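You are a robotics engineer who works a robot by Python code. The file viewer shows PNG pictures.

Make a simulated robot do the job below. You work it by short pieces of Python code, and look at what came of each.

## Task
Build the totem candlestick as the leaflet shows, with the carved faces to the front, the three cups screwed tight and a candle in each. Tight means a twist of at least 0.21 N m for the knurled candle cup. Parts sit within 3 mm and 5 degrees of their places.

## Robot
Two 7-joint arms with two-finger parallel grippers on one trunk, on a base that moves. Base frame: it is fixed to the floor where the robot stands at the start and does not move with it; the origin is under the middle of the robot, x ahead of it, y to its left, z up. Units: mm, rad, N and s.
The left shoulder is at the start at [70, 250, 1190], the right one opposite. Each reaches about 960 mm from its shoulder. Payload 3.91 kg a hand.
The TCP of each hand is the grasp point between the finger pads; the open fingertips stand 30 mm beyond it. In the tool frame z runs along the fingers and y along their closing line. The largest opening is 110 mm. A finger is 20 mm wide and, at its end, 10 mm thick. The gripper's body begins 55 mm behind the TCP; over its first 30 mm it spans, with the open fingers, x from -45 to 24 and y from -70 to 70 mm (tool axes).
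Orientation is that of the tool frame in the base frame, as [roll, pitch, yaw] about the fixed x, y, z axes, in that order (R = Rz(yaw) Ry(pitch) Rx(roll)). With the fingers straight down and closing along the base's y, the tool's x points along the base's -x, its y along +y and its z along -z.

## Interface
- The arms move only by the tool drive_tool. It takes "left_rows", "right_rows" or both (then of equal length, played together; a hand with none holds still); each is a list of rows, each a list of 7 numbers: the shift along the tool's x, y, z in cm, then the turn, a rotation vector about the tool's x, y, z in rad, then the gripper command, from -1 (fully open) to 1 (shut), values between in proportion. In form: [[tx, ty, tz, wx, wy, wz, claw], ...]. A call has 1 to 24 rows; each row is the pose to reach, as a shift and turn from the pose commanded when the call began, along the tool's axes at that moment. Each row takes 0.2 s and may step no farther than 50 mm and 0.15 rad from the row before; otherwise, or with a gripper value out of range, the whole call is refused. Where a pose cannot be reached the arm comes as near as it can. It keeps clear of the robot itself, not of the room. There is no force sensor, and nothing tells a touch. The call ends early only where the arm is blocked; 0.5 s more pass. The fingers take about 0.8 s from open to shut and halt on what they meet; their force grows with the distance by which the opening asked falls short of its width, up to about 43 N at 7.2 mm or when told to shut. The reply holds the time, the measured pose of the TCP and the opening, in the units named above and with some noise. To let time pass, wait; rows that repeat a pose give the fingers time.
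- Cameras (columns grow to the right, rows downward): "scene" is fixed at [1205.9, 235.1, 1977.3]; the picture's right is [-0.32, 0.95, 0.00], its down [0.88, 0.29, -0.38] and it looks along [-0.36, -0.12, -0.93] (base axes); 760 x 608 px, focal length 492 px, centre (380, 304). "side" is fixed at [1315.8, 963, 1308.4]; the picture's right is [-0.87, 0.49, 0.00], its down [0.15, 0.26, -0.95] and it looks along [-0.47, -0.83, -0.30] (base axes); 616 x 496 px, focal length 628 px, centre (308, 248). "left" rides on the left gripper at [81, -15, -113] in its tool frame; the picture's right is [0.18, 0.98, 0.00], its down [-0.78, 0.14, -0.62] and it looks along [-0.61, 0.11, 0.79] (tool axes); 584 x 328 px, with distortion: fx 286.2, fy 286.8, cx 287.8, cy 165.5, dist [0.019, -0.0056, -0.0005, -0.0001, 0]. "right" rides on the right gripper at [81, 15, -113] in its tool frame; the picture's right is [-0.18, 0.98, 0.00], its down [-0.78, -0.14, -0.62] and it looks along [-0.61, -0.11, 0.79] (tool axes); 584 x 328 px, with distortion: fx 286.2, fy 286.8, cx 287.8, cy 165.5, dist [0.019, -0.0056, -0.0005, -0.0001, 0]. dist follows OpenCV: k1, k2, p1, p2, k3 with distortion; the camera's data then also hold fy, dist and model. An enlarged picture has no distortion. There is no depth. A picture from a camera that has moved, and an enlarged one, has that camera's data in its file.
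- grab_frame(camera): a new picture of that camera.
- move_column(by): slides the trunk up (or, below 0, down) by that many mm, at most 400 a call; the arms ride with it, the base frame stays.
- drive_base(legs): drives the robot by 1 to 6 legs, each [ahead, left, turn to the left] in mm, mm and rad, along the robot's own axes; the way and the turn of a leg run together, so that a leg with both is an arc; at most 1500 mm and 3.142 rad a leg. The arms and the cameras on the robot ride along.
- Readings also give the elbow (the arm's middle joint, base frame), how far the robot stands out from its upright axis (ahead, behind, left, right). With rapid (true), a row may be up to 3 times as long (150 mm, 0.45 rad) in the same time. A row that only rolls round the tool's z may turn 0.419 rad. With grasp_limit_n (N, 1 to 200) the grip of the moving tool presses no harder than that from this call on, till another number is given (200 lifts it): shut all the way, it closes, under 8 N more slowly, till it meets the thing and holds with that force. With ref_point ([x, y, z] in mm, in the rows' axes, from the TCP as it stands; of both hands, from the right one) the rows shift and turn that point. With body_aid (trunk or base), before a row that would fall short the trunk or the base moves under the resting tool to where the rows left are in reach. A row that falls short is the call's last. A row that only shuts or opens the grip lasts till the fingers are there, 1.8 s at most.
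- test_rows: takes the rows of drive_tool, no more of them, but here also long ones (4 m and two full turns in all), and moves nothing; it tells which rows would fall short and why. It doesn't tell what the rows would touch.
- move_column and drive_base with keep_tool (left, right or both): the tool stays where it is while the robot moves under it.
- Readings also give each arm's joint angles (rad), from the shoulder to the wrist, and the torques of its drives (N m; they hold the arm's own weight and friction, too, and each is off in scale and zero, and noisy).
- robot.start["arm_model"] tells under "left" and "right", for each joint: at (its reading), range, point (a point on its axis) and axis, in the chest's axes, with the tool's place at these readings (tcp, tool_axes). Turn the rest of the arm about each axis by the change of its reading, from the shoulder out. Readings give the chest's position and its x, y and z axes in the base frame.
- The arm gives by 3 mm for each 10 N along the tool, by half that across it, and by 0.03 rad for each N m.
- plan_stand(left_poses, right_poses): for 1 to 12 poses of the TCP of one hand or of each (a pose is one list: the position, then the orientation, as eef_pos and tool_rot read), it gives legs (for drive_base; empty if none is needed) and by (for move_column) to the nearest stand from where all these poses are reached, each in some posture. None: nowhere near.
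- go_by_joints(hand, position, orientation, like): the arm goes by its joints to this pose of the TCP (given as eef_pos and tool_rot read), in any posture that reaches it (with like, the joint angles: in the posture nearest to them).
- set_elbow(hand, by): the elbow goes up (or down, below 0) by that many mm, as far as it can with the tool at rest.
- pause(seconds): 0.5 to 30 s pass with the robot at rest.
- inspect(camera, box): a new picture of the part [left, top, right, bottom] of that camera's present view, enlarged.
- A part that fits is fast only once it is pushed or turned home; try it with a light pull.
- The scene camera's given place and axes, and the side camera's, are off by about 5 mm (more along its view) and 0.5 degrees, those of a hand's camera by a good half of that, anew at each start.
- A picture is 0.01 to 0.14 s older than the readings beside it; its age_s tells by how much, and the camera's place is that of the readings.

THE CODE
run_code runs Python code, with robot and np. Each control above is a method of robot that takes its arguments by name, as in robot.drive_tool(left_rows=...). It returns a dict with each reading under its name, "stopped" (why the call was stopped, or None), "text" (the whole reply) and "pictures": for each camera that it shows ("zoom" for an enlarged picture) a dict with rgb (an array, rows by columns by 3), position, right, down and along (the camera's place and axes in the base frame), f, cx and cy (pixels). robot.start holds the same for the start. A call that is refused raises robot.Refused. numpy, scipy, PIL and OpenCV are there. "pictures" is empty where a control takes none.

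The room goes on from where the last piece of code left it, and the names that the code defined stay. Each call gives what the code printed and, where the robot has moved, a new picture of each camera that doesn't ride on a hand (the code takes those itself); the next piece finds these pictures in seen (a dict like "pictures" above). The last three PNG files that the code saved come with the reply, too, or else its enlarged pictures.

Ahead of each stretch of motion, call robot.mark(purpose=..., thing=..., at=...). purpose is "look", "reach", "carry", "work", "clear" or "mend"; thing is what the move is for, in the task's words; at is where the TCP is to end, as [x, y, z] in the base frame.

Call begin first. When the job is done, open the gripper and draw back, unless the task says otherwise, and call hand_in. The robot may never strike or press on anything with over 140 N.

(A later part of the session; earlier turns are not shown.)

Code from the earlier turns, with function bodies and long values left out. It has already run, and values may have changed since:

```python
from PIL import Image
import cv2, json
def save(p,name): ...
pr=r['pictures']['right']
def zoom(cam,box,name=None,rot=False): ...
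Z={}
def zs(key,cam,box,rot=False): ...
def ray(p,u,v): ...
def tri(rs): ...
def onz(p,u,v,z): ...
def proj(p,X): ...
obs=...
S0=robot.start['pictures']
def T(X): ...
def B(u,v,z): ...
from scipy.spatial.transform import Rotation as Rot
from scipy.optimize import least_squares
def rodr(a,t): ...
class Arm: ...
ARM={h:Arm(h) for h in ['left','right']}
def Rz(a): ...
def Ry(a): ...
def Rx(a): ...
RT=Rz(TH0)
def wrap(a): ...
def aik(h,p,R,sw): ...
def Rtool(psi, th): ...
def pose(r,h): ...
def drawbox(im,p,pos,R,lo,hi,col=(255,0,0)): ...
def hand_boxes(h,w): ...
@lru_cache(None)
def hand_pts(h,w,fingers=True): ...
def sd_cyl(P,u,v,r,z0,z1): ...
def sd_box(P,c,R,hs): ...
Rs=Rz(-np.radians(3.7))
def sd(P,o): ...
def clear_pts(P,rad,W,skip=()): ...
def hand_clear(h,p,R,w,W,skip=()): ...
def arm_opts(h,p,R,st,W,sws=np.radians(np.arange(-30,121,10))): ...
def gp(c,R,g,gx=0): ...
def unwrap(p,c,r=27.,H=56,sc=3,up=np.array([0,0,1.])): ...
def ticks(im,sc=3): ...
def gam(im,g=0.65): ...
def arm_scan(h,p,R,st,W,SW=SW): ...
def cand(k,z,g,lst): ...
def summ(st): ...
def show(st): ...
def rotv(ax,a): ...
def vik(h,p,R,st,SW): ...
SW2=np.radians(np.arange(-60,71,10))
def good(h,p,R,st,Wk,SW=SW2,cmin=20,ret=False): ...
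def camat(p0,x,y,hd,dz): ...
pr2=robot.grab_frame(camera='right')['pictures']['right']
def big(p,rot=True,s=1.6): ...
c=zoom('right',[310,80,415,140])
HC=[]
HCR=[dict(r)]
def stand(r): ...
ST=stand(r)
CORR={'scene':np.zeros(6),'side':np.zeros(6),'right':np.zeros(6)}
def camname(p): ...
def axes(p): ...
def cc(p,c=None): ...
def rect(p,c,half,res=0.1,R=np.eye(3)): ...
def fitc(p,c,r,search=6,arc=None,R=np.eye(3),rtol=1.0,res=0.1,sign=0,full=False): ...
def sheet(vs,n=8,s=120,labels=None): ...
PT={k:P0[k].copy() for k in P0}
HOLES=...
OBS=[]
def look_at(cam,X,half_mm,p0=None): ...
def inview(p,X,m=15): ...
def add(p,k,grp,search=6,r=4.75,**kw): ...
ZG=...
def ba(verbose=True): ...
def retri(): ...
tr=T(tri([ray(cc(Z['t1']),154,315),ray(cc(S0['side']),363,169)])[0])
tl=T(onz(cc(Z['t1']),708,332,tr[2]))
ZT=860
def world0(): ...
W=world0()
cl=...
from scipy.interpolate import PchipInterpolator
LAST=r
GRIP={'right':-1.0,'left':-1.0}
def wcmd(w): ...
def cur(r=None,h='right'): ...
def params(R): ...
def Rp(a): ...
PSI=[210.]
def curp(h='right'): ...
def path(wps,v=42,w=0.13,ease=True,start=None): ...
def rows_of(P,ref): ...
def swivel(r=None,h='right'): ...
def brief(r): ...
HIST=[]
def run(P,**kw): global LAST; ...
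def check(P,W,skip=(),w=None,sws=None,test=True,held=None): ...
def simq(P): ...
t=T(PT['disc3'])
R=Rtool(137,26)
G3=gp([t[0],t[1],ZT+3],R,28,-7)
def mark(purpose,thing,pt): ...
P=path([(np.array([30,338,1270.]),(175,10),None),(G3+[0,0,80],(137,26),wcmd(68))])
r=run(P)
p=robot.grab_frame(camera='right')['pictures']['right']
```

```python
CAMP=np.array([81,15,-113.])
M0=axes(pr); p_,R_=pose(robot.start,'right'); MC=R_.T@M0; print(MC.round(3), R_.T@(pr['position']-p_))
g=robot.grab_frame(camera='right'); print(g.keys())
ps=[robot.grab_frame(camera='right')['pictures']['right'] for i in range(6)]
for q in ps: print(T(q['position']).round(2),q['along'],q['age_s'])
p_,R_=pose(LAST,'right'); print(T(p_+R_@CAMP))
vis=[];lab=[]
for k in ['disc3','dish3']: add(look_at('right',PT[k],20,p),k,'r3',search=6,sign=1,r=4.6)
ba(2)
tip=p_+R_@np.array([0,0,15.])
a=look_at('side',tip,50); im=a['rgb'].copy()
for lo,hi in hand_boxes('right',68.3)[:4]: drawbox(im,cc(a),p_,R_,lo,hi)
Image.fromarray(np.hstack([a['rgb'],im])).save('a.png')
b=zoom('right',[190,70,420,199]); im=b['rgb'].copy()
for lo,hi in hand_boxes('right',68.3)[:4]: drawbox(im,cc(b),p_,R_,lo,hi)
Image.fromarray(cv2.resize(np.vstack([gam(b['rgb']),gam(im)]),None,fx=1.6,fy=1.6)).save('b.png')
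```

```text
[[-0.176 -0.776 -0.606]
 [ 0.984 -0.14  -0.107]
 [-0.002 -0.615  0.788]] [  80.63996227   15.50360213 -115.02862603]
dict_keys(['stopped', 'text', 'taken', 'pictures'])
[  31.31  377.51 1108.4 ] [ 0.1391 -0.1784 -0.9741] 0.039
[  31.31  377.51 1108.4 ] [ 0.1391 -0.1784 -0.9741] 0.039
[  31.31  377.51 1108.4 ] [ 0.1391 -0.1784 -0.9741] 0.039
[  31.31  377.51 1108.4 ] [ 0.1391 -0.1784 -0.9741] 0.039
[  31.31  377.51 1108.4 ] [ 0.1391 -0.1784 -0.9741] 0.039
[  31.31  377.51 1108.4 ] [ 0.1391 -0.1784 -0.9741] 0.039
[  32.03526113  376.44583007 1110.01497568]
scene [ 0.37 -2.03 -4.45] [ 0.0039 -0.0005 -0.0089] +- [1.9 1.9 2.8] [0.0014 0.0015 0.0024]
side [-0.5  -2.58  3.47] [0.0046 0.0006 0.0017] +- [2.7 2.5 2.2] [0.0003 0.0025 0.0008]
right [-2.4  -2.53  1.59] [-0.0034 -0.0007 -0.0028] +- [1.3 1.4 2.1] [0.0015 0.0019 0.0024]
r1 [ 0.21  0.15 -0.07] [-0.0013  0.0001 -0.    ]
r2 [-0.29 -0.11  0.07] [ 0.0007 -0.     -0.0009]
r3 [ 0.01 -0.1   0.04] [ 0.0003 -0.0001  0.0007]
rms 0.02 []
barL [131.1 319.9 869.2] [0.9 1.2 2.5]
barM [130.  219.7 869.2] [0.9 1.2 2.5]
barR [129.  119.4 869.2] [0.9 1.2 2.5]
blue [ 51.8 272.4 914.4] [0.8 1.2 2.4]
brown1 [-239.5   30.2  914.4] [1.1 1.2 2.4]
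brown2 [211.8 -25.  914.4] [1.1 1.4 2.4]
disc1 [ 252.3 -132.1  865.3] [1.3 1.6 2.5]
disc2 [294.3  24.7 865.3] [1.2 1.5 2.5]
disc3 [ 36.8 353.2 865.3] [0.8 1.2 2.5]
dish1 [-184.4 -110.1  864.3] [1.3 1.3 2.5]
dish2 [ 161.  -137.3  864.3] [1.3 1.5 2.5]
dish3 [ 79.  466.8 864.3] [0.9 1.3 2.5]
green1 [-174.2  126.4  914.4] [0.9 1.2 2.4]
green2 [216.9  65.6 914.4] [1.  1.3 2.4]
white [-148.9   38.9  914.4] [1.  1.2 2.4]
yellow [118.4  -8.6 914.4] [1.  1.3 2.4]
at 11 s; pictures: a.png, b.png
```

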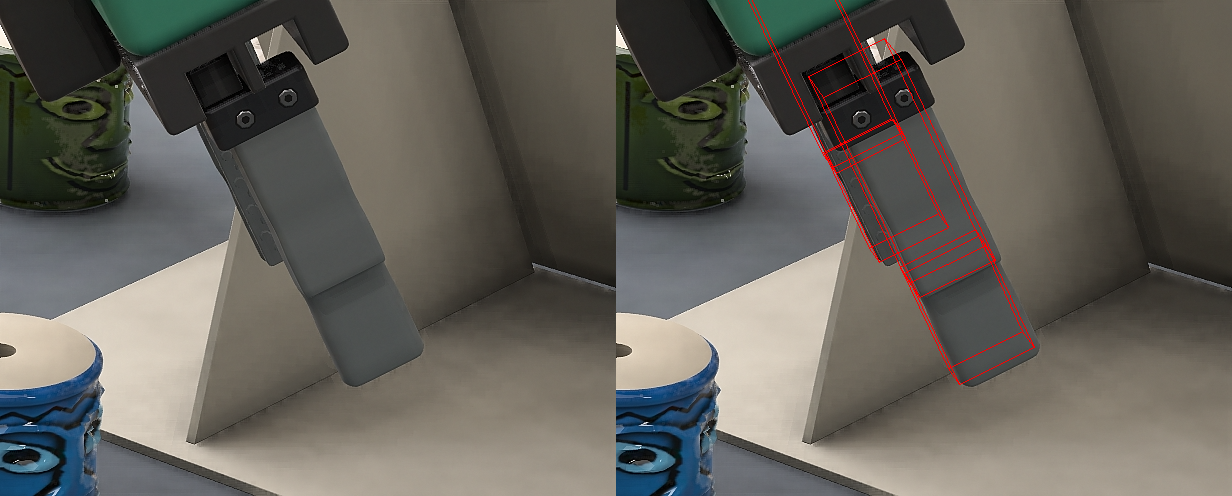

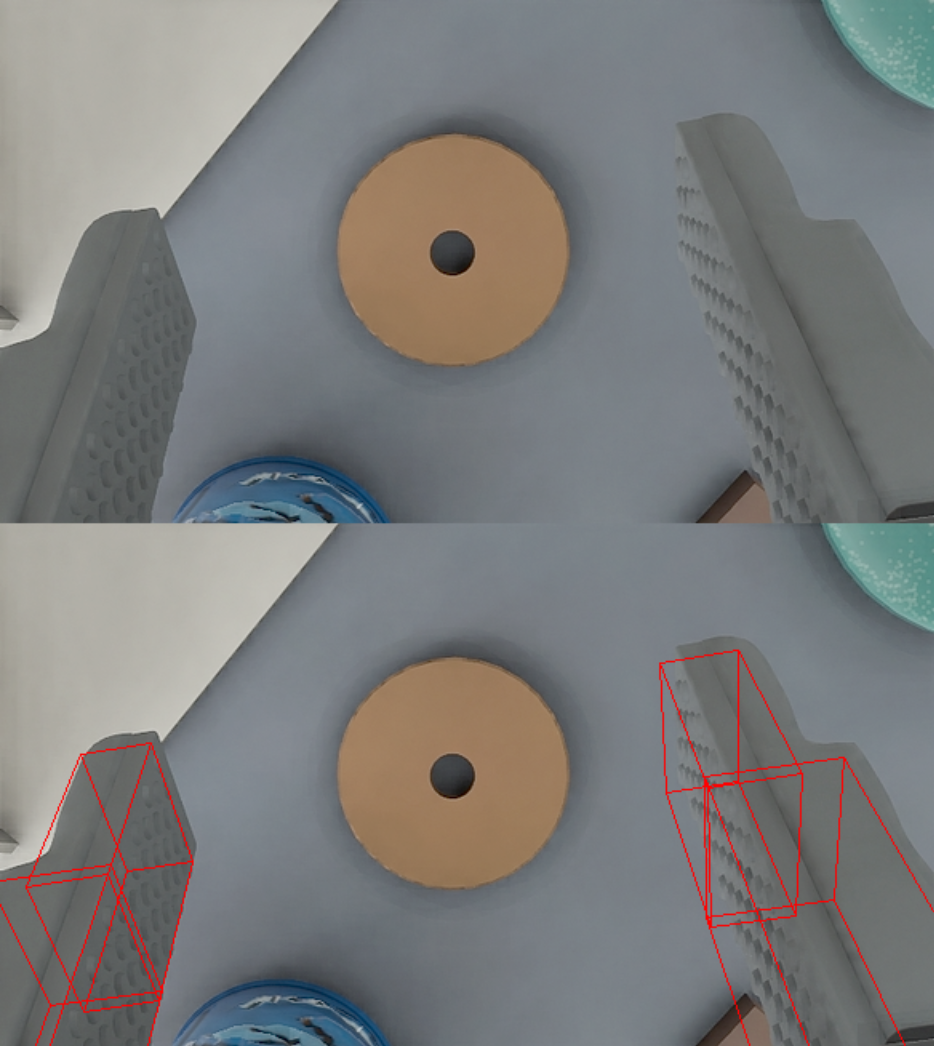

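```python
print(pr['position'],pr2['position'],[o[0]['position'] for o in OBS if o[3]=='r2'][0])
print(pr['along'],pr2['along'],[o[0]['along'] for o in OBS if o[3]=='r2'][0])
PAIRS=[(robot.start,pr),(HCR[0],pr2),(HIST[0][0],[o[0] for o in OBS if o[3]=='r2'][0]),(LAST,ps[0])]
for rd,q in PAIRS:
    p_,R_=pose(rd,'right'); print((R_.T@(q['position']-p_)).round(2),Rot.from_matrix(R_.T@axes(q)).as_euler('ZXZ',degrees=True).round(3))
zs('f1','right',[195,110,292,165]); zs('f2','right',[325,90,422,145])
Image.fromarray(cv2.resize(np.vstack([gam(Z['f1']['rgb']),gam(Z['f2']['rgb'])]),None,fx=1.6,fy=1.6,interpolation=cv2.INTER_CUBIC)).save('a.png')
f=fitc(cc(b),PT['disc3'],25,2,rtol=1.5); print(f['r'],f['X']-PT['disc3'])
```

```text
[ 361.6 -220.7 1320.5] [ 411.5   98.4 1509.7] [ 580.7  139.  1510.4]
[ 0.6052 -0.1083 -0.7887] [ 0.505   0.3493 -0.7893] [ 0.4725  0.3928 -0.7889]
[  80.64   15.5  -115.03] [ -80.005   37.987 -179.801]
[  81.73   15.71 -112.43] [ -79.773   37.931 -179.949]
[  80.42   15.96 -113.01] [ -79.712   37.977 -179.941]
[  81.42   15.29 -110.99] [ -79.78    38.048 -179.991]
23.78968813348366 [-0.12310936 -0.12726438  0.        ]
at 11 s; pictures: f1.png, f2.png, a.png
```

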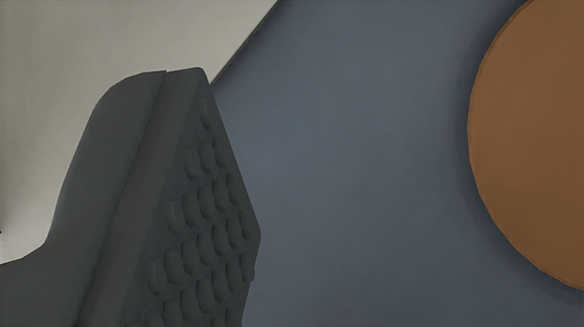

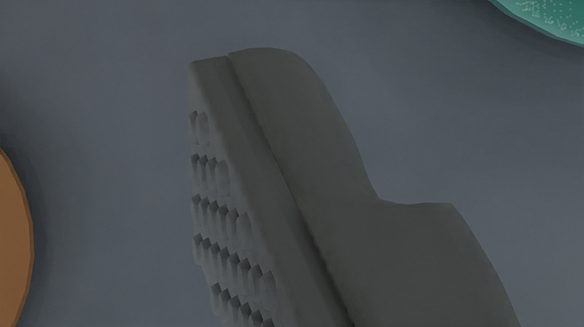

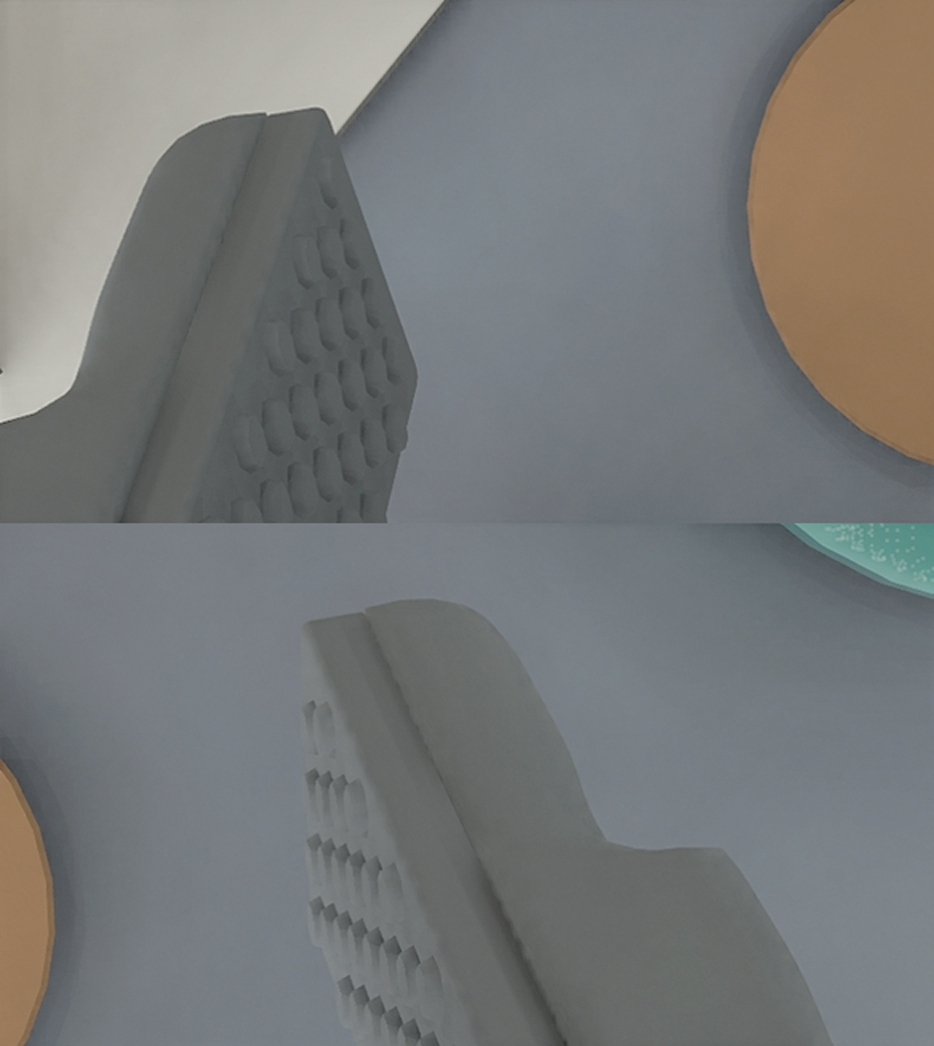

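```python
MC=Rot.from_euler('ZXZ',[-79.8,38.0,180],degrees=True).as_matrix(); CAMP=np.array([81.1,14.8,-113.])
def nxy(p,u,v): return np.array([(u-p['cx'])/p['f'],(v-p['cy'])/p.get('fy',p['f'])])
print(c['rgb'].shape, c['f'])
FING=[(nxy(Z['f1'],326/1.6,107/1.6),10,-1,68.3),(nxy(Z['f1'],418.5/1.6,375/1.6),-10,-1,68.3),(nxy(Z['f2'],302/1.6,(621-523)/1.6),10,1,68.3),(nxy(Z['f2'],310/1.6,(943-523)/1.6),-10,1,68.3)]
FING+=[(nxy(c,583-167/1.6,326-403/1.6),10,1,110),(nxy(c,583-179/1.6,326-122/1.6),-10,1,110),(nxy(HC[2],305,735-654),-10,-1,110),(nxy(HC[1],556,493-327),10,-1,110)]
def fres(cr,bump,hw=10,dy=0):
    e=[]
    for xy,x,s,w in FING:
        Y=Rot.from_rotvec(-cr[3:]).apply(MC.T@(np.array([x/10*hw,s*(w/2+bump)+dy,30])-CAMP)-cr[:3]); e.append((Y[:2]/Y[2]-xy)*Y[2])
    return np.array(e)
print(fres(CORR['right'],0.5).round(2))
s=least_squares(lambda x:np.r_[fres(x[:6],x[6],x[7]).ravel()/0.15,x[:3]/3,(x[3:6]-CORR['right'][3:])/0.002,(x[6]-0.4)/0.5,(x[7]-10)/0.5],np.r_[CORR['right'],0.5,10],x_scale='jac'); print(s.x.round(4),fres(s.x[:6],*s.x[6:]).round(2))
```

```text
(327, 584, 3) 1566.4
[[-0.65  0.49]
 [-0.45  1.01]
 [-1.43  0.91]
 [-1.3  -0.18]
 [-1.49  1.  ]
 [-1.82  1.38]
 [ 0.44  2.21]
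 [ 0.16  0.42]]
[-2.9978e+00 -2.2109e+00  5.7373e+00 -3.7000e-03 -9.0000e-04 -6.3000e-03
  2.6000e-03  9.5202e+00] [[-0.16 -0.27]
 [-0.15 -0.14]
 [-0.18  0.25]
 [-0.12 -1.19]
 [ 0.31  0.32]
 [-0.04  0.32]
 [ 0.2   1.04]
 [ 0.13 -0.34]]
at 11 s; pictures: none, as the robot has not moved
```

```python
CAMNOW={}
def camp():
    if CAMNOW.get('t')!=LAST['time']:
        CAMNOW['p']=robot.grab_frame(camera='right')['pictures']['right']; CAMNOW['t']=LAST['time']; PAIRS.append((LAST,CAMNOW['p']))
    return CAMNOW['p']
def campose(q):
    R=axes(q)@MC.T; return np.array(q['position'])-R@CAMP,R
def cur(r=None,h='right'):
    p,R=pose(r or LAST,h)
    if h=='right' and (r is None or r is LAST):
        p2,R2=campose(camp()); p=(p+p2)/2; R=Rot.from_matrix([R,R2]).mean().as_matrix()
    return T(p),RT.T@R
PAIRS.pop()
def discgrasp(t,psi,th,h=0.7,fw=2.5):
    R=Rtool(psi,th); c=np.array([t[0]-fw*np.cos(np.radians(psi)),t[1]-fw*np.sin(np.radians(psi)),ZT+h]); return c-R@np.array([-10,0,30.])
G3=discgrasp(T(PT['disc3'])+[0.5,1,0],137,26); print(G3,cur())
P=path([(G3+[0,0,7],(137,26),None)],v=25); check(P,W,skip=('disc3',),test=False)
r=run(P)
def sidefing(name='a.png',half=45,z=22):
    p_,R_=cur(); p_=B(*p_); R_=RT@R_
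    a=look_at('side',p_+R_@np.array([0,0,z]),half); im=gam(a['rgb'].copy(),0.8)
    for lo,hi in hand_boxes('right',LAST['right_gripper_width'])[:4:2]: drawbox(im,cc(a),p_,R_,lo,hi)
    Image.fromarray(cv2.resize(np.hstack([gam(a['rgb'],0.8),im]),None,fx=1.3,fy=1.3,interpolation=cv2.INTER_CUBIC)).save(name); return a
a=sidefing()
b=zoom('right',[190,60,420,189]); Image.fromarray(gam(b['rgb'])).save('b.png')
add(b,'disc3','r4',search=4,sign=1,r=4.6)
```

```text
[ 42.19063071 349.66228442 892.04753286] (array([ 38.29891518, 350.2822272 , 972.08196477]), array([[-6.56160654e-01,  6.82475922e-01, -3.21993496e-01],
       [ 6.13078613e-01,  7.30907778e-01,  2.99847351e-01],
       [ 4.39986148e-01, -6.59292268e-04, -8.98004318e-01]]))
5 rows; hand clearance 11.0 blue at row 4
swivel [-20. -10.   0.  10.  20.  30.] arm clearance [30. 38. 46. 55. 63. 72.] joint margin [0.61 0.73 0.85 0.86 0.59 0.36] min q6 [1.33 1.22 1.11 1.   0.89 0.8 ] max q2 [0.8  0.85 0.88 0.88 0.85 0.79]
t 12.8 stop None tcp [ 43.4 349.6 898.4] ang [1.3686e+02 2.6190e+01 7.0000e-02] w 68.3 sw 9 q [1.09, 0.82, -1.64, 1.35, -1.3, 1.0, -1.54] tq [16.13, 7.72, 7.87, 2.17, 0.3, -0.21, 0.1] chz 1381.2
at 13 s; pictures: scene, side, a.png, b.png
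```

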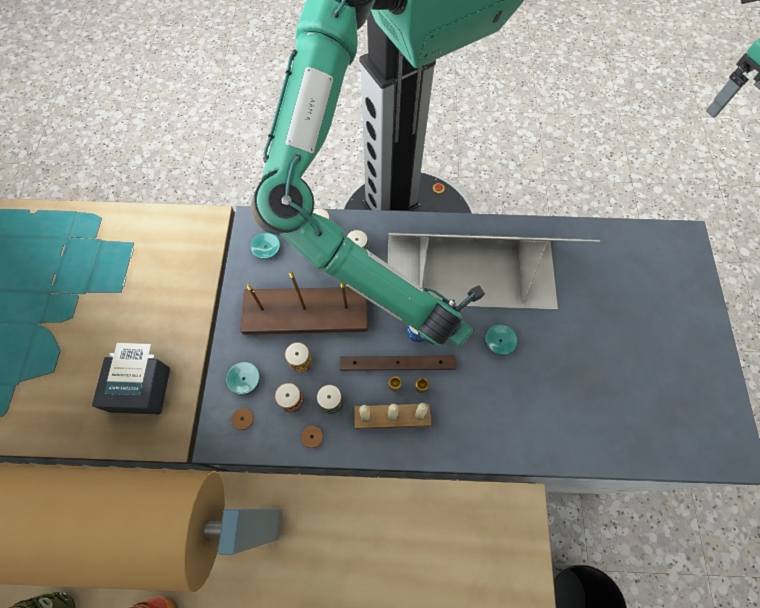

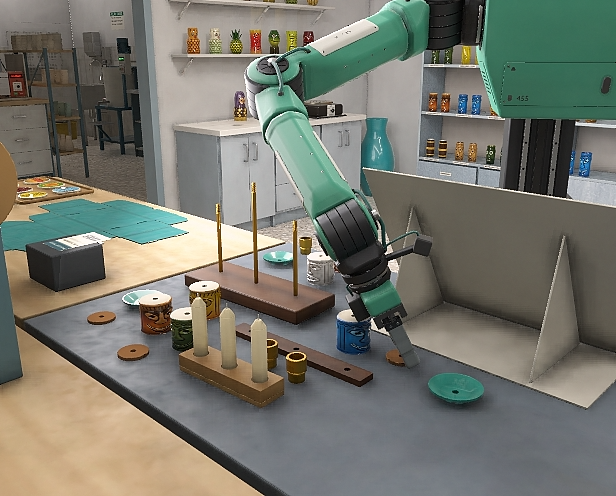

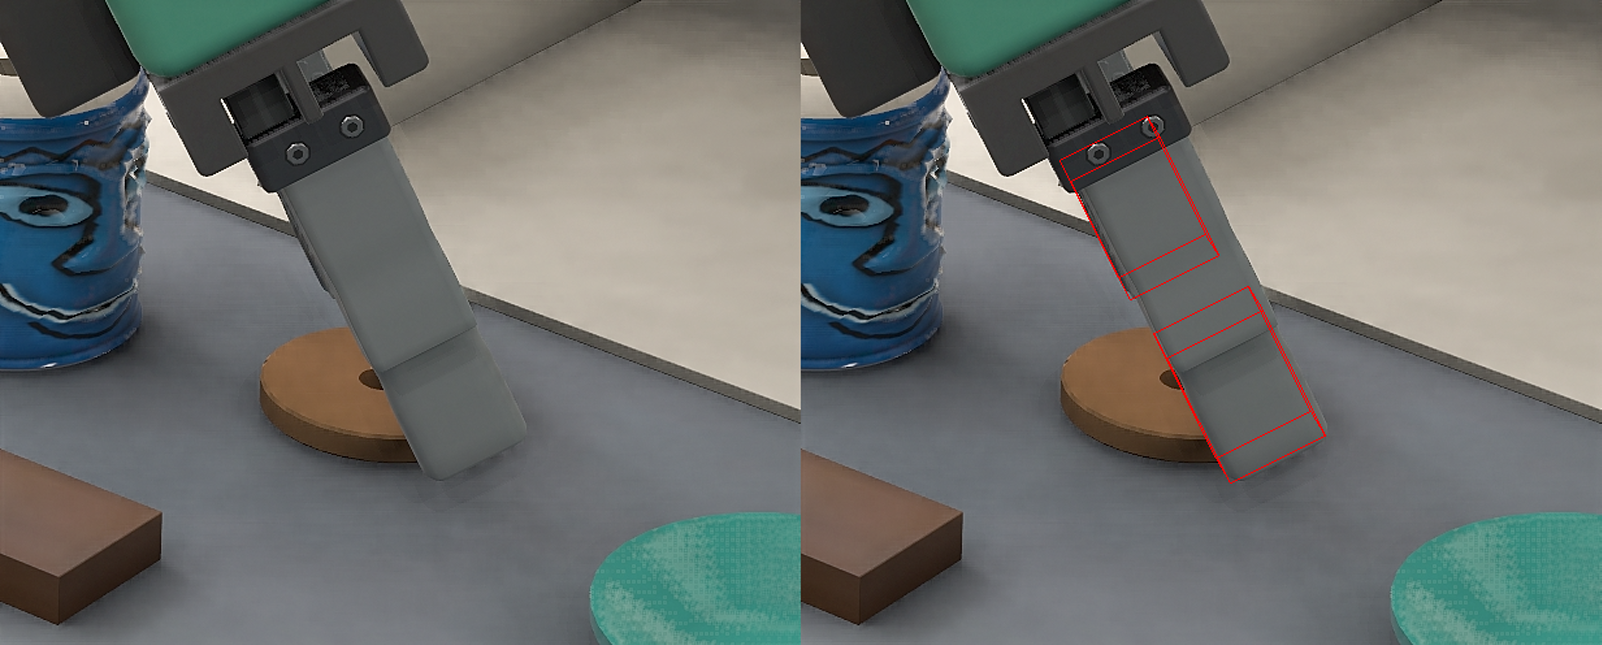

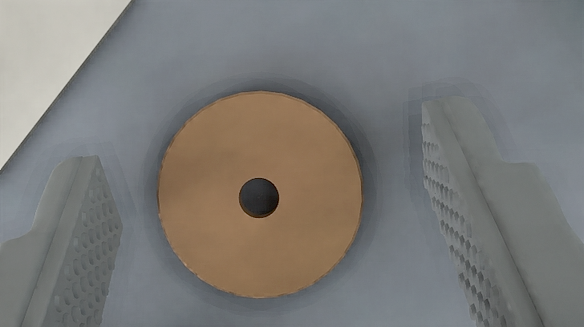

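```python
FING=[FING[i] for i in (0,1,2,4,5,7)]
s=least_squares(lambda x:np.r_[fres(x[:6],x[6],x[7]).ravel()/0.15,x[:3]/3,(x[3:6]-CORR['right'][3:])/0.002,(x[6]-0.4)/0.5,(x[7]-10)/0.5],np.r_[CORR['right'],0.5,10],x_scale='jac'); print(s.x.round(4),fres(s.x[:6],*s.x[6:]).round(2))
CF=s.x[:6]
def toolcam(q,cr=None):
    """picture q as a camera in the tool frame"""
    z=dict(q); z['position']=CAMP.copy(); z['right'],z['down'],z['along']=MC.T; return cc(z,CORR['right'] if cr is None else cr)
p_,R_=cur()
for cr in (CORR['right'],CF):
    tc=toolcam(b,cr); up=R_.T@np.array([0,0,1.]); c0=R_.T@(T(PT['disc3'])-p_)
    f=fitc(tc,c0,23.8,4,R=R_.T,rtol=1.5); X=tc['position']+(f['X']-tc['position'])*23.79/f['r']
    print(f['r'],f['e'],X.round(2),'disc top rel. to corner (table axes)',(R_@(X-[-10,0,30])).round(2))
print('BA',(T(PT['disc3'])-p_-R_@[-10,0,30]).round(2))
```

```text
[-3.2287e+00 -1.9843e+00  4.6813e+00 -3.1000e-03 -7.0000e-04 -8.0000e-04
  2.9890e-01  9.5843e+00] [[-0.19 -0.08]
 [-0.09  0.04]
 [-0.13  0.05]
 [ 0.21  0.03]
 [-0.07  0.02]
 [ 0.26 -0.06]]
24.021210102886997 0.07443429550272285 [-7.37 -1.38 31.52] disc top rel. to corner (table axes) [-3.15  1.06 -0.2 ]
23.614390105549102 0.07279238659720555 [-9.51 -2.57 33.65] disc top rel. to corner (table axes) [-3.26 -0.48 -3.05]
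BA [-3.41  0.71 -1.82]
at 13 s; pictures: none, as the robot has not moved
```

```python
def stay(p,a,g): return (np.array(p,float),Rp(a),g,a[0])
p0,a0=curp(); g=p0+[-1.4,-1.4,-7.2]
P=[stay(g+[0,0,2],(137,26),GRIP['right']),stay(g,(137,26),GRIP['right']),stay(g,(137,26),1.0)]
r=run(P,grasp_limit_n=20)
a=sidefing()
b=zoom('right',[190,60,420,189]); Image.fromarray(gam(b['rgb'])).save('b.png')
```

```text
t 15.3 stop None tcp [ 42.8 347.7 891.4] ang [ 1.3692e+02  2.5520e+01 -1.3000e-01] w 46.1 sw 9 q [1.08, 0.82, -1.65, 1.34, -1.32, 0.99, -1.53] tq [15.79, 8.27, 7.36, 1.63, 0.28, -0.12, 0.08] chz 1381.2
at 15 s; pictures: scene, side, a.png, b.png
```

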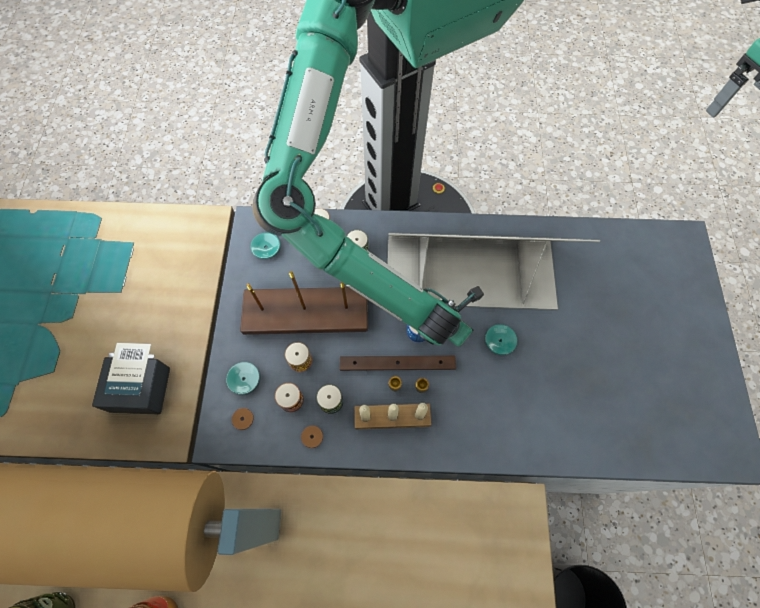

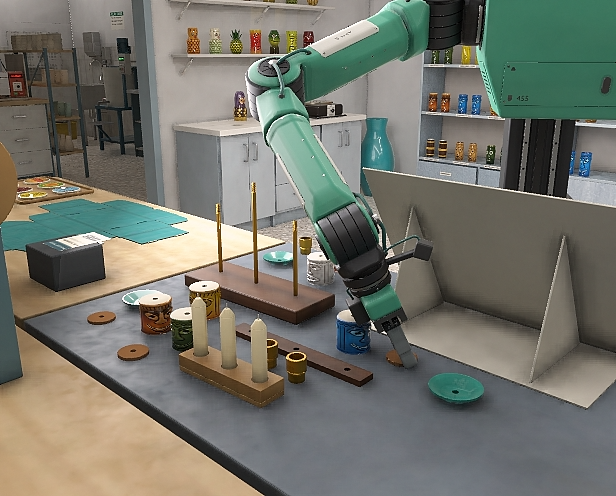

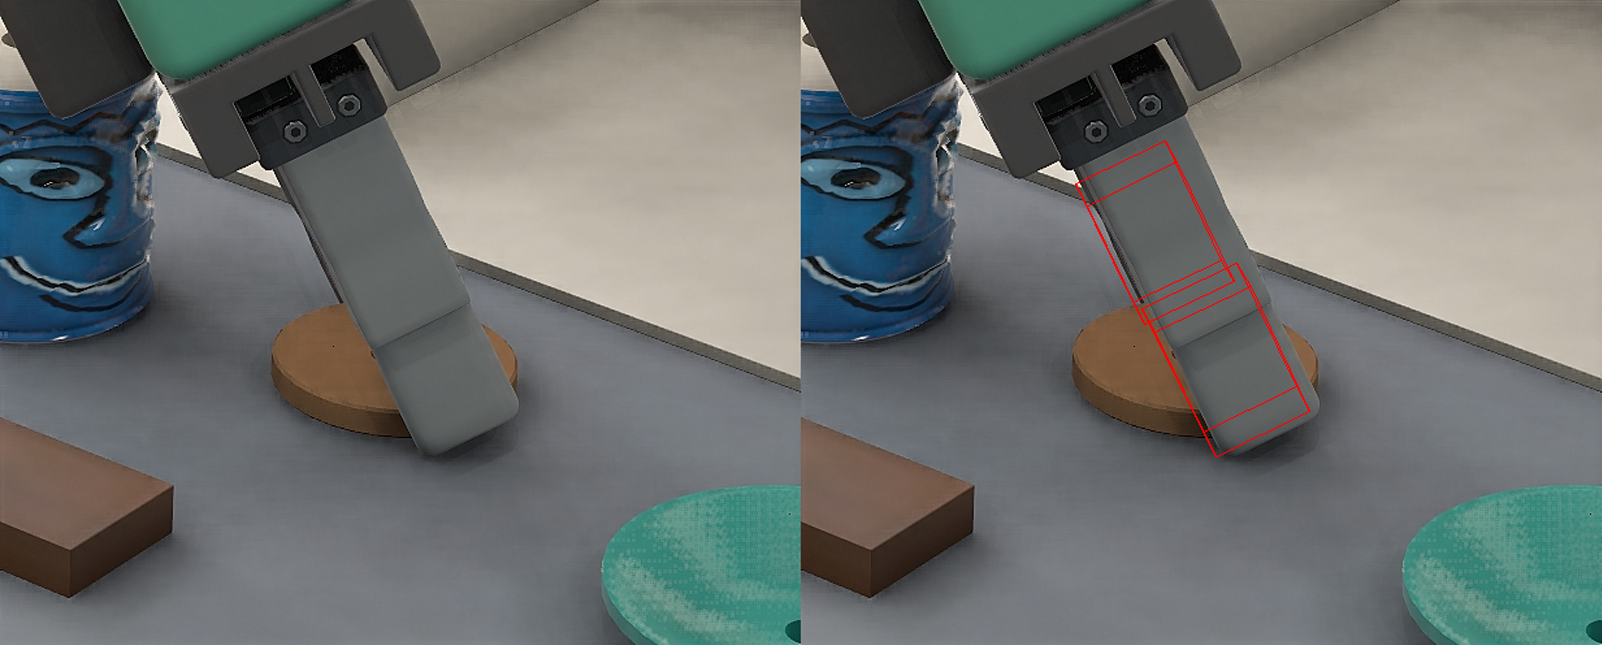

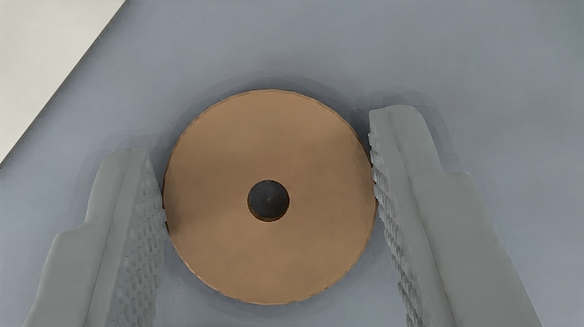

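```python
ba(1); retri()
RP={}
ims=[]
for cam in ('scene','side'):
    row=[]
    for k in ('rodR','rodM','rodL'):
        q=look_at(cam,PT[k],10); RP[cam,k]=q; uv=proj(cc(q),PT[k]); u0,v0=int(uv[0])-30,int(uv[1])-20
        crop=cv2.resize(q['rgb'][v0:v0+70,u0:u0+60],None,fx=6,fy=6,interpolation=cv2.INTER_CUBIC)
        cv2.drawMarker(crop,(int((uv[0]-u0+.5)*6),int((uv[1]-v0+.5)*6)),(255,0,0),cv2.MARKER_CROSS,10); row.append(crop); print(cam,k,u0,v0,uv)
    ims.append(np.hstack(row))
Image.fromarray(np.vstack(ims)).save('a.png')
```

```text
scene [ 0.53 -1.81 -4.74] [ 0.0039 -0.0006 -0.0092] +- [1.9 1.8 2.8] [0.0014 0.0015 0.0024]
side [-0.37 -2.5   3.04] [0.0046 0.0004 0.0016] +- [2.7 2.5 2.1] [0.0003 0.0025 0.0008]
right [-2.44 -2.32  1.63] [-0.0033 -0.0005 -0.003 ] +- [1.2 1.3 2.1] [0.0015 0.0019 0.0024]
r1 [ 0.21  0.14 -0.07] [-0.0013  0.     -0.    ]
r2 [-0.29 -0.11  0.08] [ 0.0007 -0.     -0.0009]
r3 [ 0.17 -0.2   0.02] [0.0005 0.0002 0.0007]
r4 [-0.16  0.11  0.01] [-0.0002 -0.0002 -0.    ]
rms 0.02 []
rodR [  -1.3 -100.  1028.3] [0.2 0.2]
rodM [-1.9000e+00 -1.0000e-01  1.0833e+03] [0.4 0.4]
rodL [  -2.5  100.4 1028.4] [0.1 0.1]
footR [-1.000e-01 -9.970e+01  8.885e+02] [0.2 0.2]
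footM [-1.200e+00  1.000e-01  8.881e+02] [0.3 0.3]
footL [ -1.8 100.7 888.4] [0.3 0.3]
cup1 [-271.1 -108.1  896.2] [0.2 0.2]
cup3 [188.8 272.3 895.9] [0.2 0.2]
cup2 [183.8 212.  896.3] [0.8 0.8]
can1 [256.5 144.  972.8] [0.1 0.1]
can2 [255.6 204.1 973. ] [0.1 0.1]
can3 [254.8 264.4 973.1] [0.1 0.1]
scene rodR 348 285 [378.69898582 305.11763753]
scene rodM 350 282 [380.43026489 302.80028896]
scene rodL 349 285 [379.74323855 305.0778587 ]
side rodR 278 227 [308.10566072 247.03517878]
side rodM 278 228 [308.51622076 248.14699215]
side rodL 278 228 [308.45900989 248.69667841]
at 15 s; pictures: a.png
```

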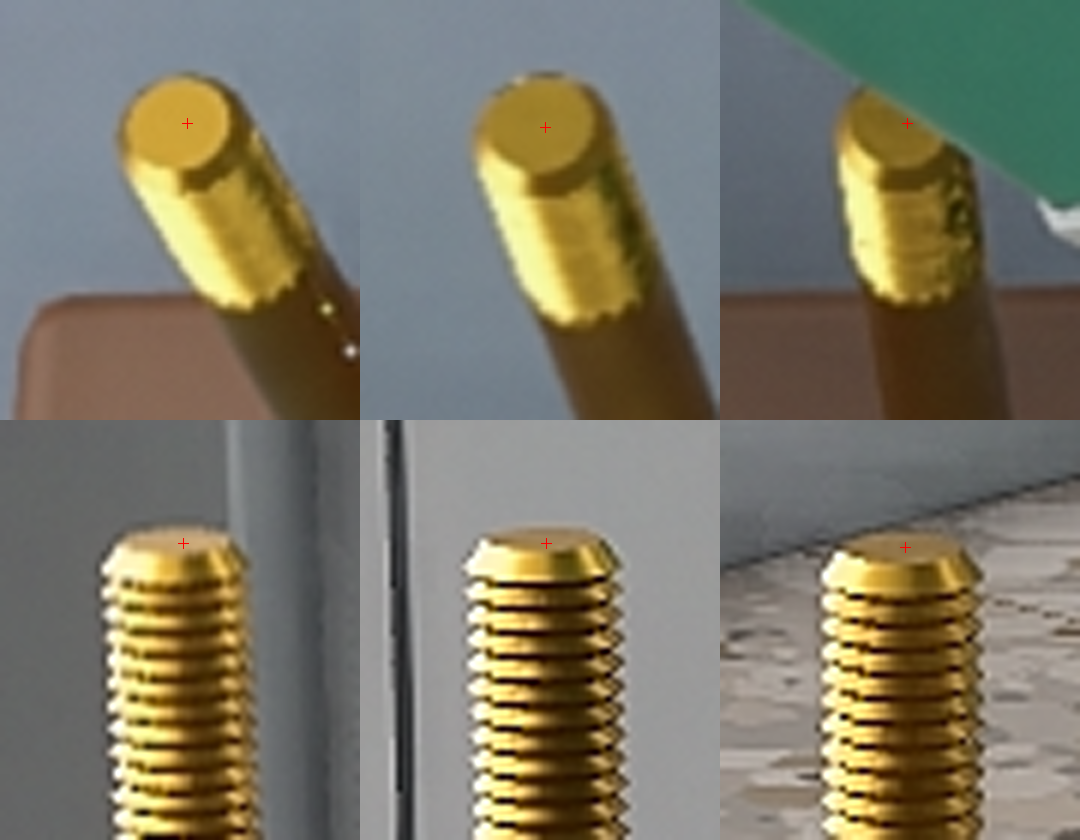

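```python
for cam,k,u0,v0,x,y in [('scene','rodR',348,285,178,124),('scene','rodM',350,282,186,123),('side','rodR',278,227,174,121),('side','rodM',278,228,186,119),('side','rodL',278,228,183,126)]:
    OBS.append((RP[cam,k],k,np.array([u0+x/6-.5,v0+y/6-.5]),cam))
f=fitc(cc(Z['s2']),PT['rodL'],3.1,1.0,rtol=0.4); OBS.append((Z['s2'],'rodL',f['uv'],'scene')); print(f['uv'],f['r'])
ZG['rods']=['rodR','rodL']
ba(0)
for k in ('rodR','rodM','rodL'): print(k,T(PT[k]).round(2))
W=world0()
p0,R0=cur(); a0=curp()[1]
def inhand_disc(q,R_,r_out=23.79):
    tc=toolcam(q); f=fitc(tc,np.array([-7.,-0.5,25]),r_out,4,R=R_.T,rtol=1.5); X=tc['position']+(f['X']-tc['position'])*r_out/f['r']; return X
HOLD=inhand_disc(b,R0); print('disc top centre in tool',HOLD, 'R',params(R0))
TH=25.7
tip=T(PT['rodL'])
for psi in (0,20,40,60):
    R=Rtool(psi,TH); lo=np.array([tip[0],tip[1],ZT+36])-R@HOLD
    ok,q,cl=good('right',lo,R,stand(LAST),W,ret=True); print(psi,np.degrees(SW2[ok]).round(),q[6:9].round(2).tolist(),hand_clear('right',lo,R,46,W,skip=('board','disc3')))
```

```text
[568.69541716 140.08951144] 3.033871600210008
rodR [  -1.2  -100.44 1028.42]
rodM [  -1.99    0.   1083.61]
rodL [  -2.68  100.01 1028.42]
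disc top centre in tool [-4.56750177  1.12730421 24.90004219] R [ 1.36924362e+02  2.55230499e+01 -1.29155046e-01]
0 [-20. -10.   0.  10.] [[-0.26, 1.17, -0.35, 2.04, -2.69, 1.09, 1.31], [-0.05, 1.3, -0.65, 2.04, -2.69, 1.02, 1.47], [0.46, 1.38, -1.25, 2.04, -2.7, 0.96, 1.63]] (np.float64(9.75045795277512), 'rodL')
20 [-60. -50. -40. -30. -20. -10.   0.  10.] [[-0.43, 1.14, -0.15, 2.02, -2.57, 0.92, 0.84], [-0.33, 1.28, -0.35, 2.02, -2.59, 0.84, 1.01], [0.01, 1.4, -0.78, 2.02, -2.64, 0.76, 1.19]] (np.float64(9.750457952775122), 'rodL')
40 [-60. -50. -40. -30. -20. -10.   0.  10.] [[-0.51, 1.13, -0.03, 1.98, -2.32, 0.81, 0.3], [-0.47, 1.27, -0.17, 1.98, -2.34, 0.7, 0.45], [-0.28, 1.4, -0.46, 1.98, -2.4, 0.59, 0.63]] (np.float64(9.75045795277512), 'rodL')
60 [] [[-0.5, 1.13, 0.01, 1.9, -2.02, 0.8, -0.28], [-0.48, 1.27, -0.12, 1.9, -1.99, 0.67, -0.18], [-0.34, 1.4, -0.37, 1.9, -1.98, 0.53, -0.08]] (np.float64(-7.525064320097812), 'rodM')
at 15 s; pictures: none, as the robot has not moved
```

```python
def above(tip,psi,th,hold,dz): return np.array([tip[0],tip[1],tip[2]+dz])-Rtool(psi,th)@hold
H=above(tip,25,TH,HOLD,6+5)
P=path([(p0+[3,-2,70],(135,TH),None),(np.array([55,265,1065.]),(100,TH),None),(np.array([18,140,1085.]),(45,TH),None),(H+[0,0,10],(27,TH),None),(H,(25,TH),None)])
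W.pop('disc3'); check(P,W,held=(HOLD,24,-6,0)); print(simq(P)); print(np.array([np.r_[x[0],x[3]] for x in P]).round())
```

```text
18 rows; hand clearance 4.0 rodL at row 17
held clearance (np.float64(5.0), 'rodL', 17)
swivel [-20. -10.   0.  10.  20.  30.] arm clearance [32. 41. 51. 61. 70. 79.] joint margin [ 0.26  0.26  0.26 -0.2  -1.9  -1.98] min q6 [1.28 1.13 0.98 0.83 0.68 0.53] max q2 [1.12 1.26 1.4  1.54 1.46 1.37]
every row is in reach
[ 1.24  1.68 -1.74  2.25 -2.26  0.86  0.93]
[[  44.  347.  914.  137.]
 [  46.  346.  956.  135.]
 [  48.  336.  995.  130.]
 [  51.  319. 1022.  123.]
 [  53.  302. 1041.  116.]
 [  54.  284. 1055.  108.]
 [  55.  267. 1064.  101.]
 [  54.  250. 1069.   94.]
 [  52.  234. 1073.   86.]
 [  48.  217. 1077.   79.]
 [  43.  200. 1080.   72.]
 [  36.  184. 1082.   64.]
 [  30.  167. 1084.   57.]
 [  23.  150. 1085.   50.]
 [  14.  133. 1085.   42.]
 [  -0.  111. 1082.   35.]
 [  -9.   98. 1075.   28.]
 [  -9.   98. 1064.   25.]]
at 15 s; pictures: scene, side
```

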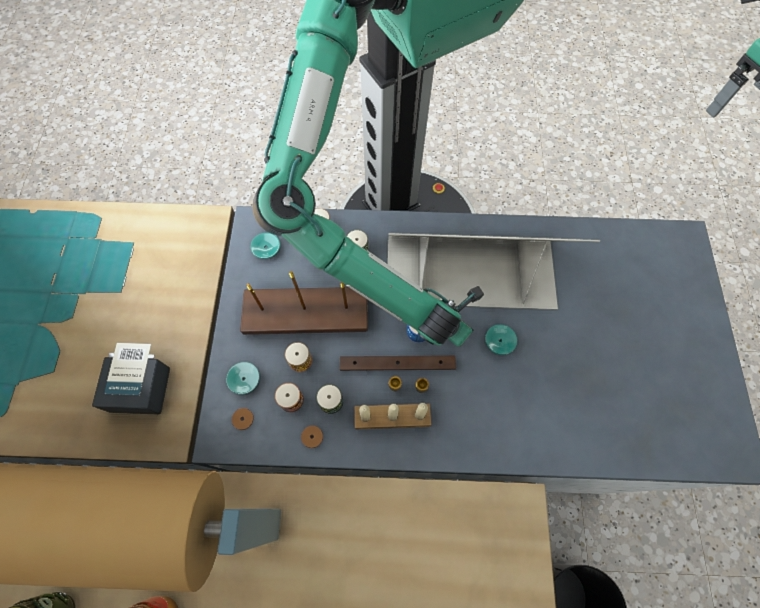

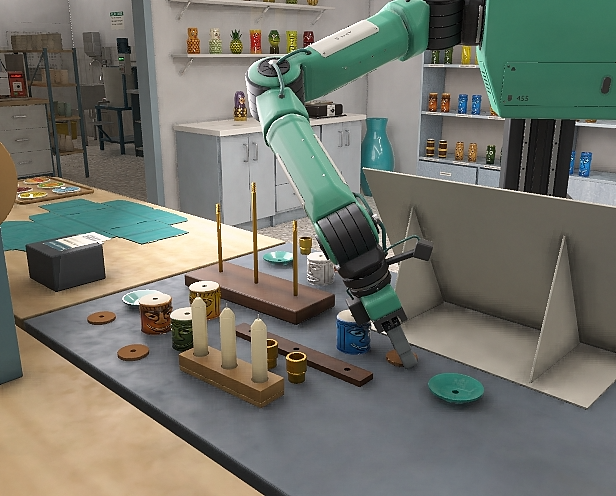

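```python
mark('carry','wooden disc onto the left rod',above([tip[0],tip[1],ZT+30],25,TH,HOLD,6))
r=run(P)
def holeview(cpred,rh=4.6,cams=('scene','side'),search=4,half=32):
    """triangulate the held part's top hole with the fixed cameras; cpred in the table frame"""
    X=B(*cpred); rs=[]; pics=[]; vs=[]
    for cam in cams:
        q=look_at(cam,X,half); f=fitc(cc(q),X,rh,search if cam=='scene' else search+6,sign=1,rtol=1.0 if cam=='scene' else 1.8); rs.append(ray(cc(q),*f['uv'])); pics.append((q,f)); vs.append(f['vis'])
    Xn,e=tri(rs); return T(Xn),e,pics
p0,R0=cur(); Xh,e,pics=holeview(p0+R0@HOLD); print('pred',(p0+R0@HOLD).round(2),'tri',Xh.round(2),e,'rel tip',(Xh-tip).round(2))
b=zoom('right',[190,60,420,189]); print('in hand',inhand_disc(b,R0))
ims=[]
for q,f in pics:
    im=q['rgb'].copy(); cv2.drawMarker(im,tuple(np.round(f['uv']).astype(int)),(255,0,0),0,6); ims.append(im[:496])
Image.fromarray(np.hstack(ims)).save('a.png'); Image.fromarray(gam(b['rgb'])).save('b.png')
```

```text
t 19.9 stop None tcp [ -10.    99.3 1062.8] ang [25.21 25.65  0.22] w 46.1 sw 17 q [1.23, 1.69, -1.72, 2.26, -2.25, 0.85, 0.91] tq [4.77, 8.09, 7.63, 1.83, -0.59, -0.36, 0.09] chz 1377.5
pred [  -3.54  101.23 1038.36] tri [  -3.8   102.05 1037.36] [np.float64(0.06067746610130052), np.float64(0.0606774661011149)] rel tip [-1.12  2.04  8.93]
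in hand [-4.9584334   1.05646428 25.35524255]
at 20 s; pictures: scene, side, a.png, b.png
```

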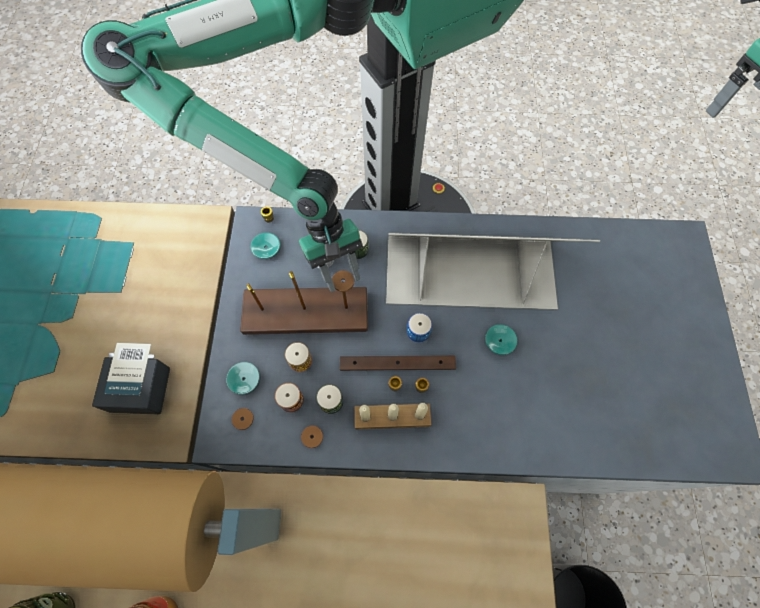

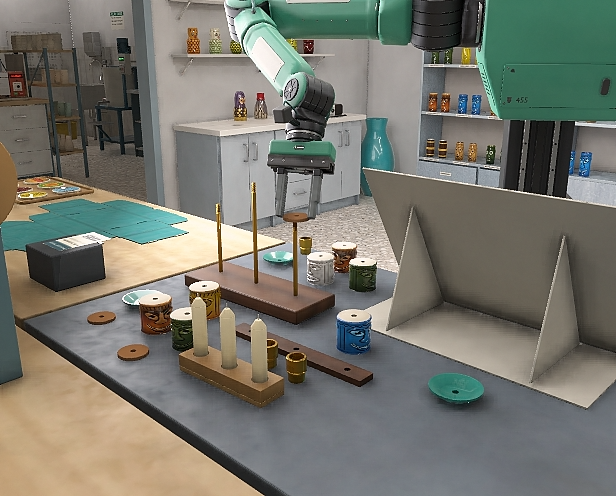

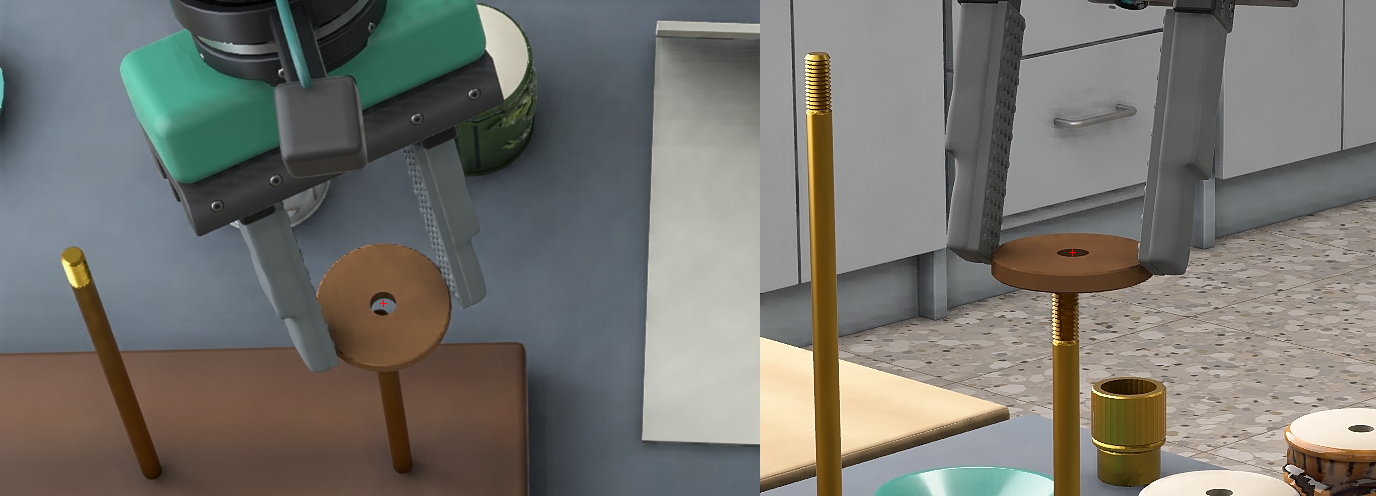

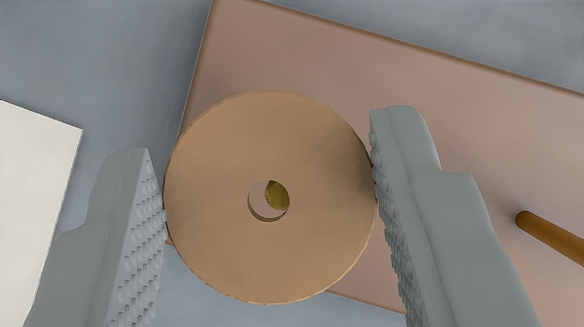

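```python
def nudge(ds,g=None,rot=None,**kw):
    """rows given as table-frame offsets from the commanded pose; orientation kept"""
    global LAST
    p0,R0=cur(); rows=[]
    for i,d in enumerate(ds):
        gi=GRIP['right'] if g is None or g[i] is None else g[i]
        rv=np.zeros(3) if rot is None else R0.T@np.array(rot[i],float)
        rows.append([float(x) for x in [*(R0.T@np.array(d,float)/10),*rv,gi]])
    r=robot.drive_tool(right_rows=rows,**kw); LAST=r; GRIP['right']=rows[-1][6]; brief(r)
    if r['stopped']: print(r['text']); raise RuntimeError('stopped')
    return r
def showpics(pics,name='a.png'):
    ims=[]
    for q,f in pics:
        im=q['rgb'].copy(); cv2.drawMarker(im,tuple(np.round(f['uv']).astype(int)),(255,0,0),0,6); h=im.shape[0]; ims.append(im[(h-490)//2:(h-490)//2+490])
    Image.fromarray(np.hstack(ims)).save(name)
d=tip-Xh; nudge([[d[0],d[1],-2.0]])
Xh,e,pics=holeview(tip+[0,0,7]); print('rel tip',(Xh-tip).round(2),e); showpics(pics)
b=zoom('right',[240,100,360,168]); Image.fromarray(gam(b['rgb'])).save('b.png')
```

```text
t 20.4 stop None tcp [  -7.3   98.  1061.2] ang [25.3  25.62  0.21] w 46.1 sw 17 q [1.22, 1.69, -1.72, 2.25, -2.25, 0.84, 0.91] tq [4.36, 9.17, 7.22, 2.17, -0.51, -0.5, 0.07] chz 1377.5
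rel tip [0.26 0.67 7.27] [np.float64(0.3961771282131999), np.float64(0.39617712821316475)]
at 20 s; pictures: scene, side, a.png, b.png
```

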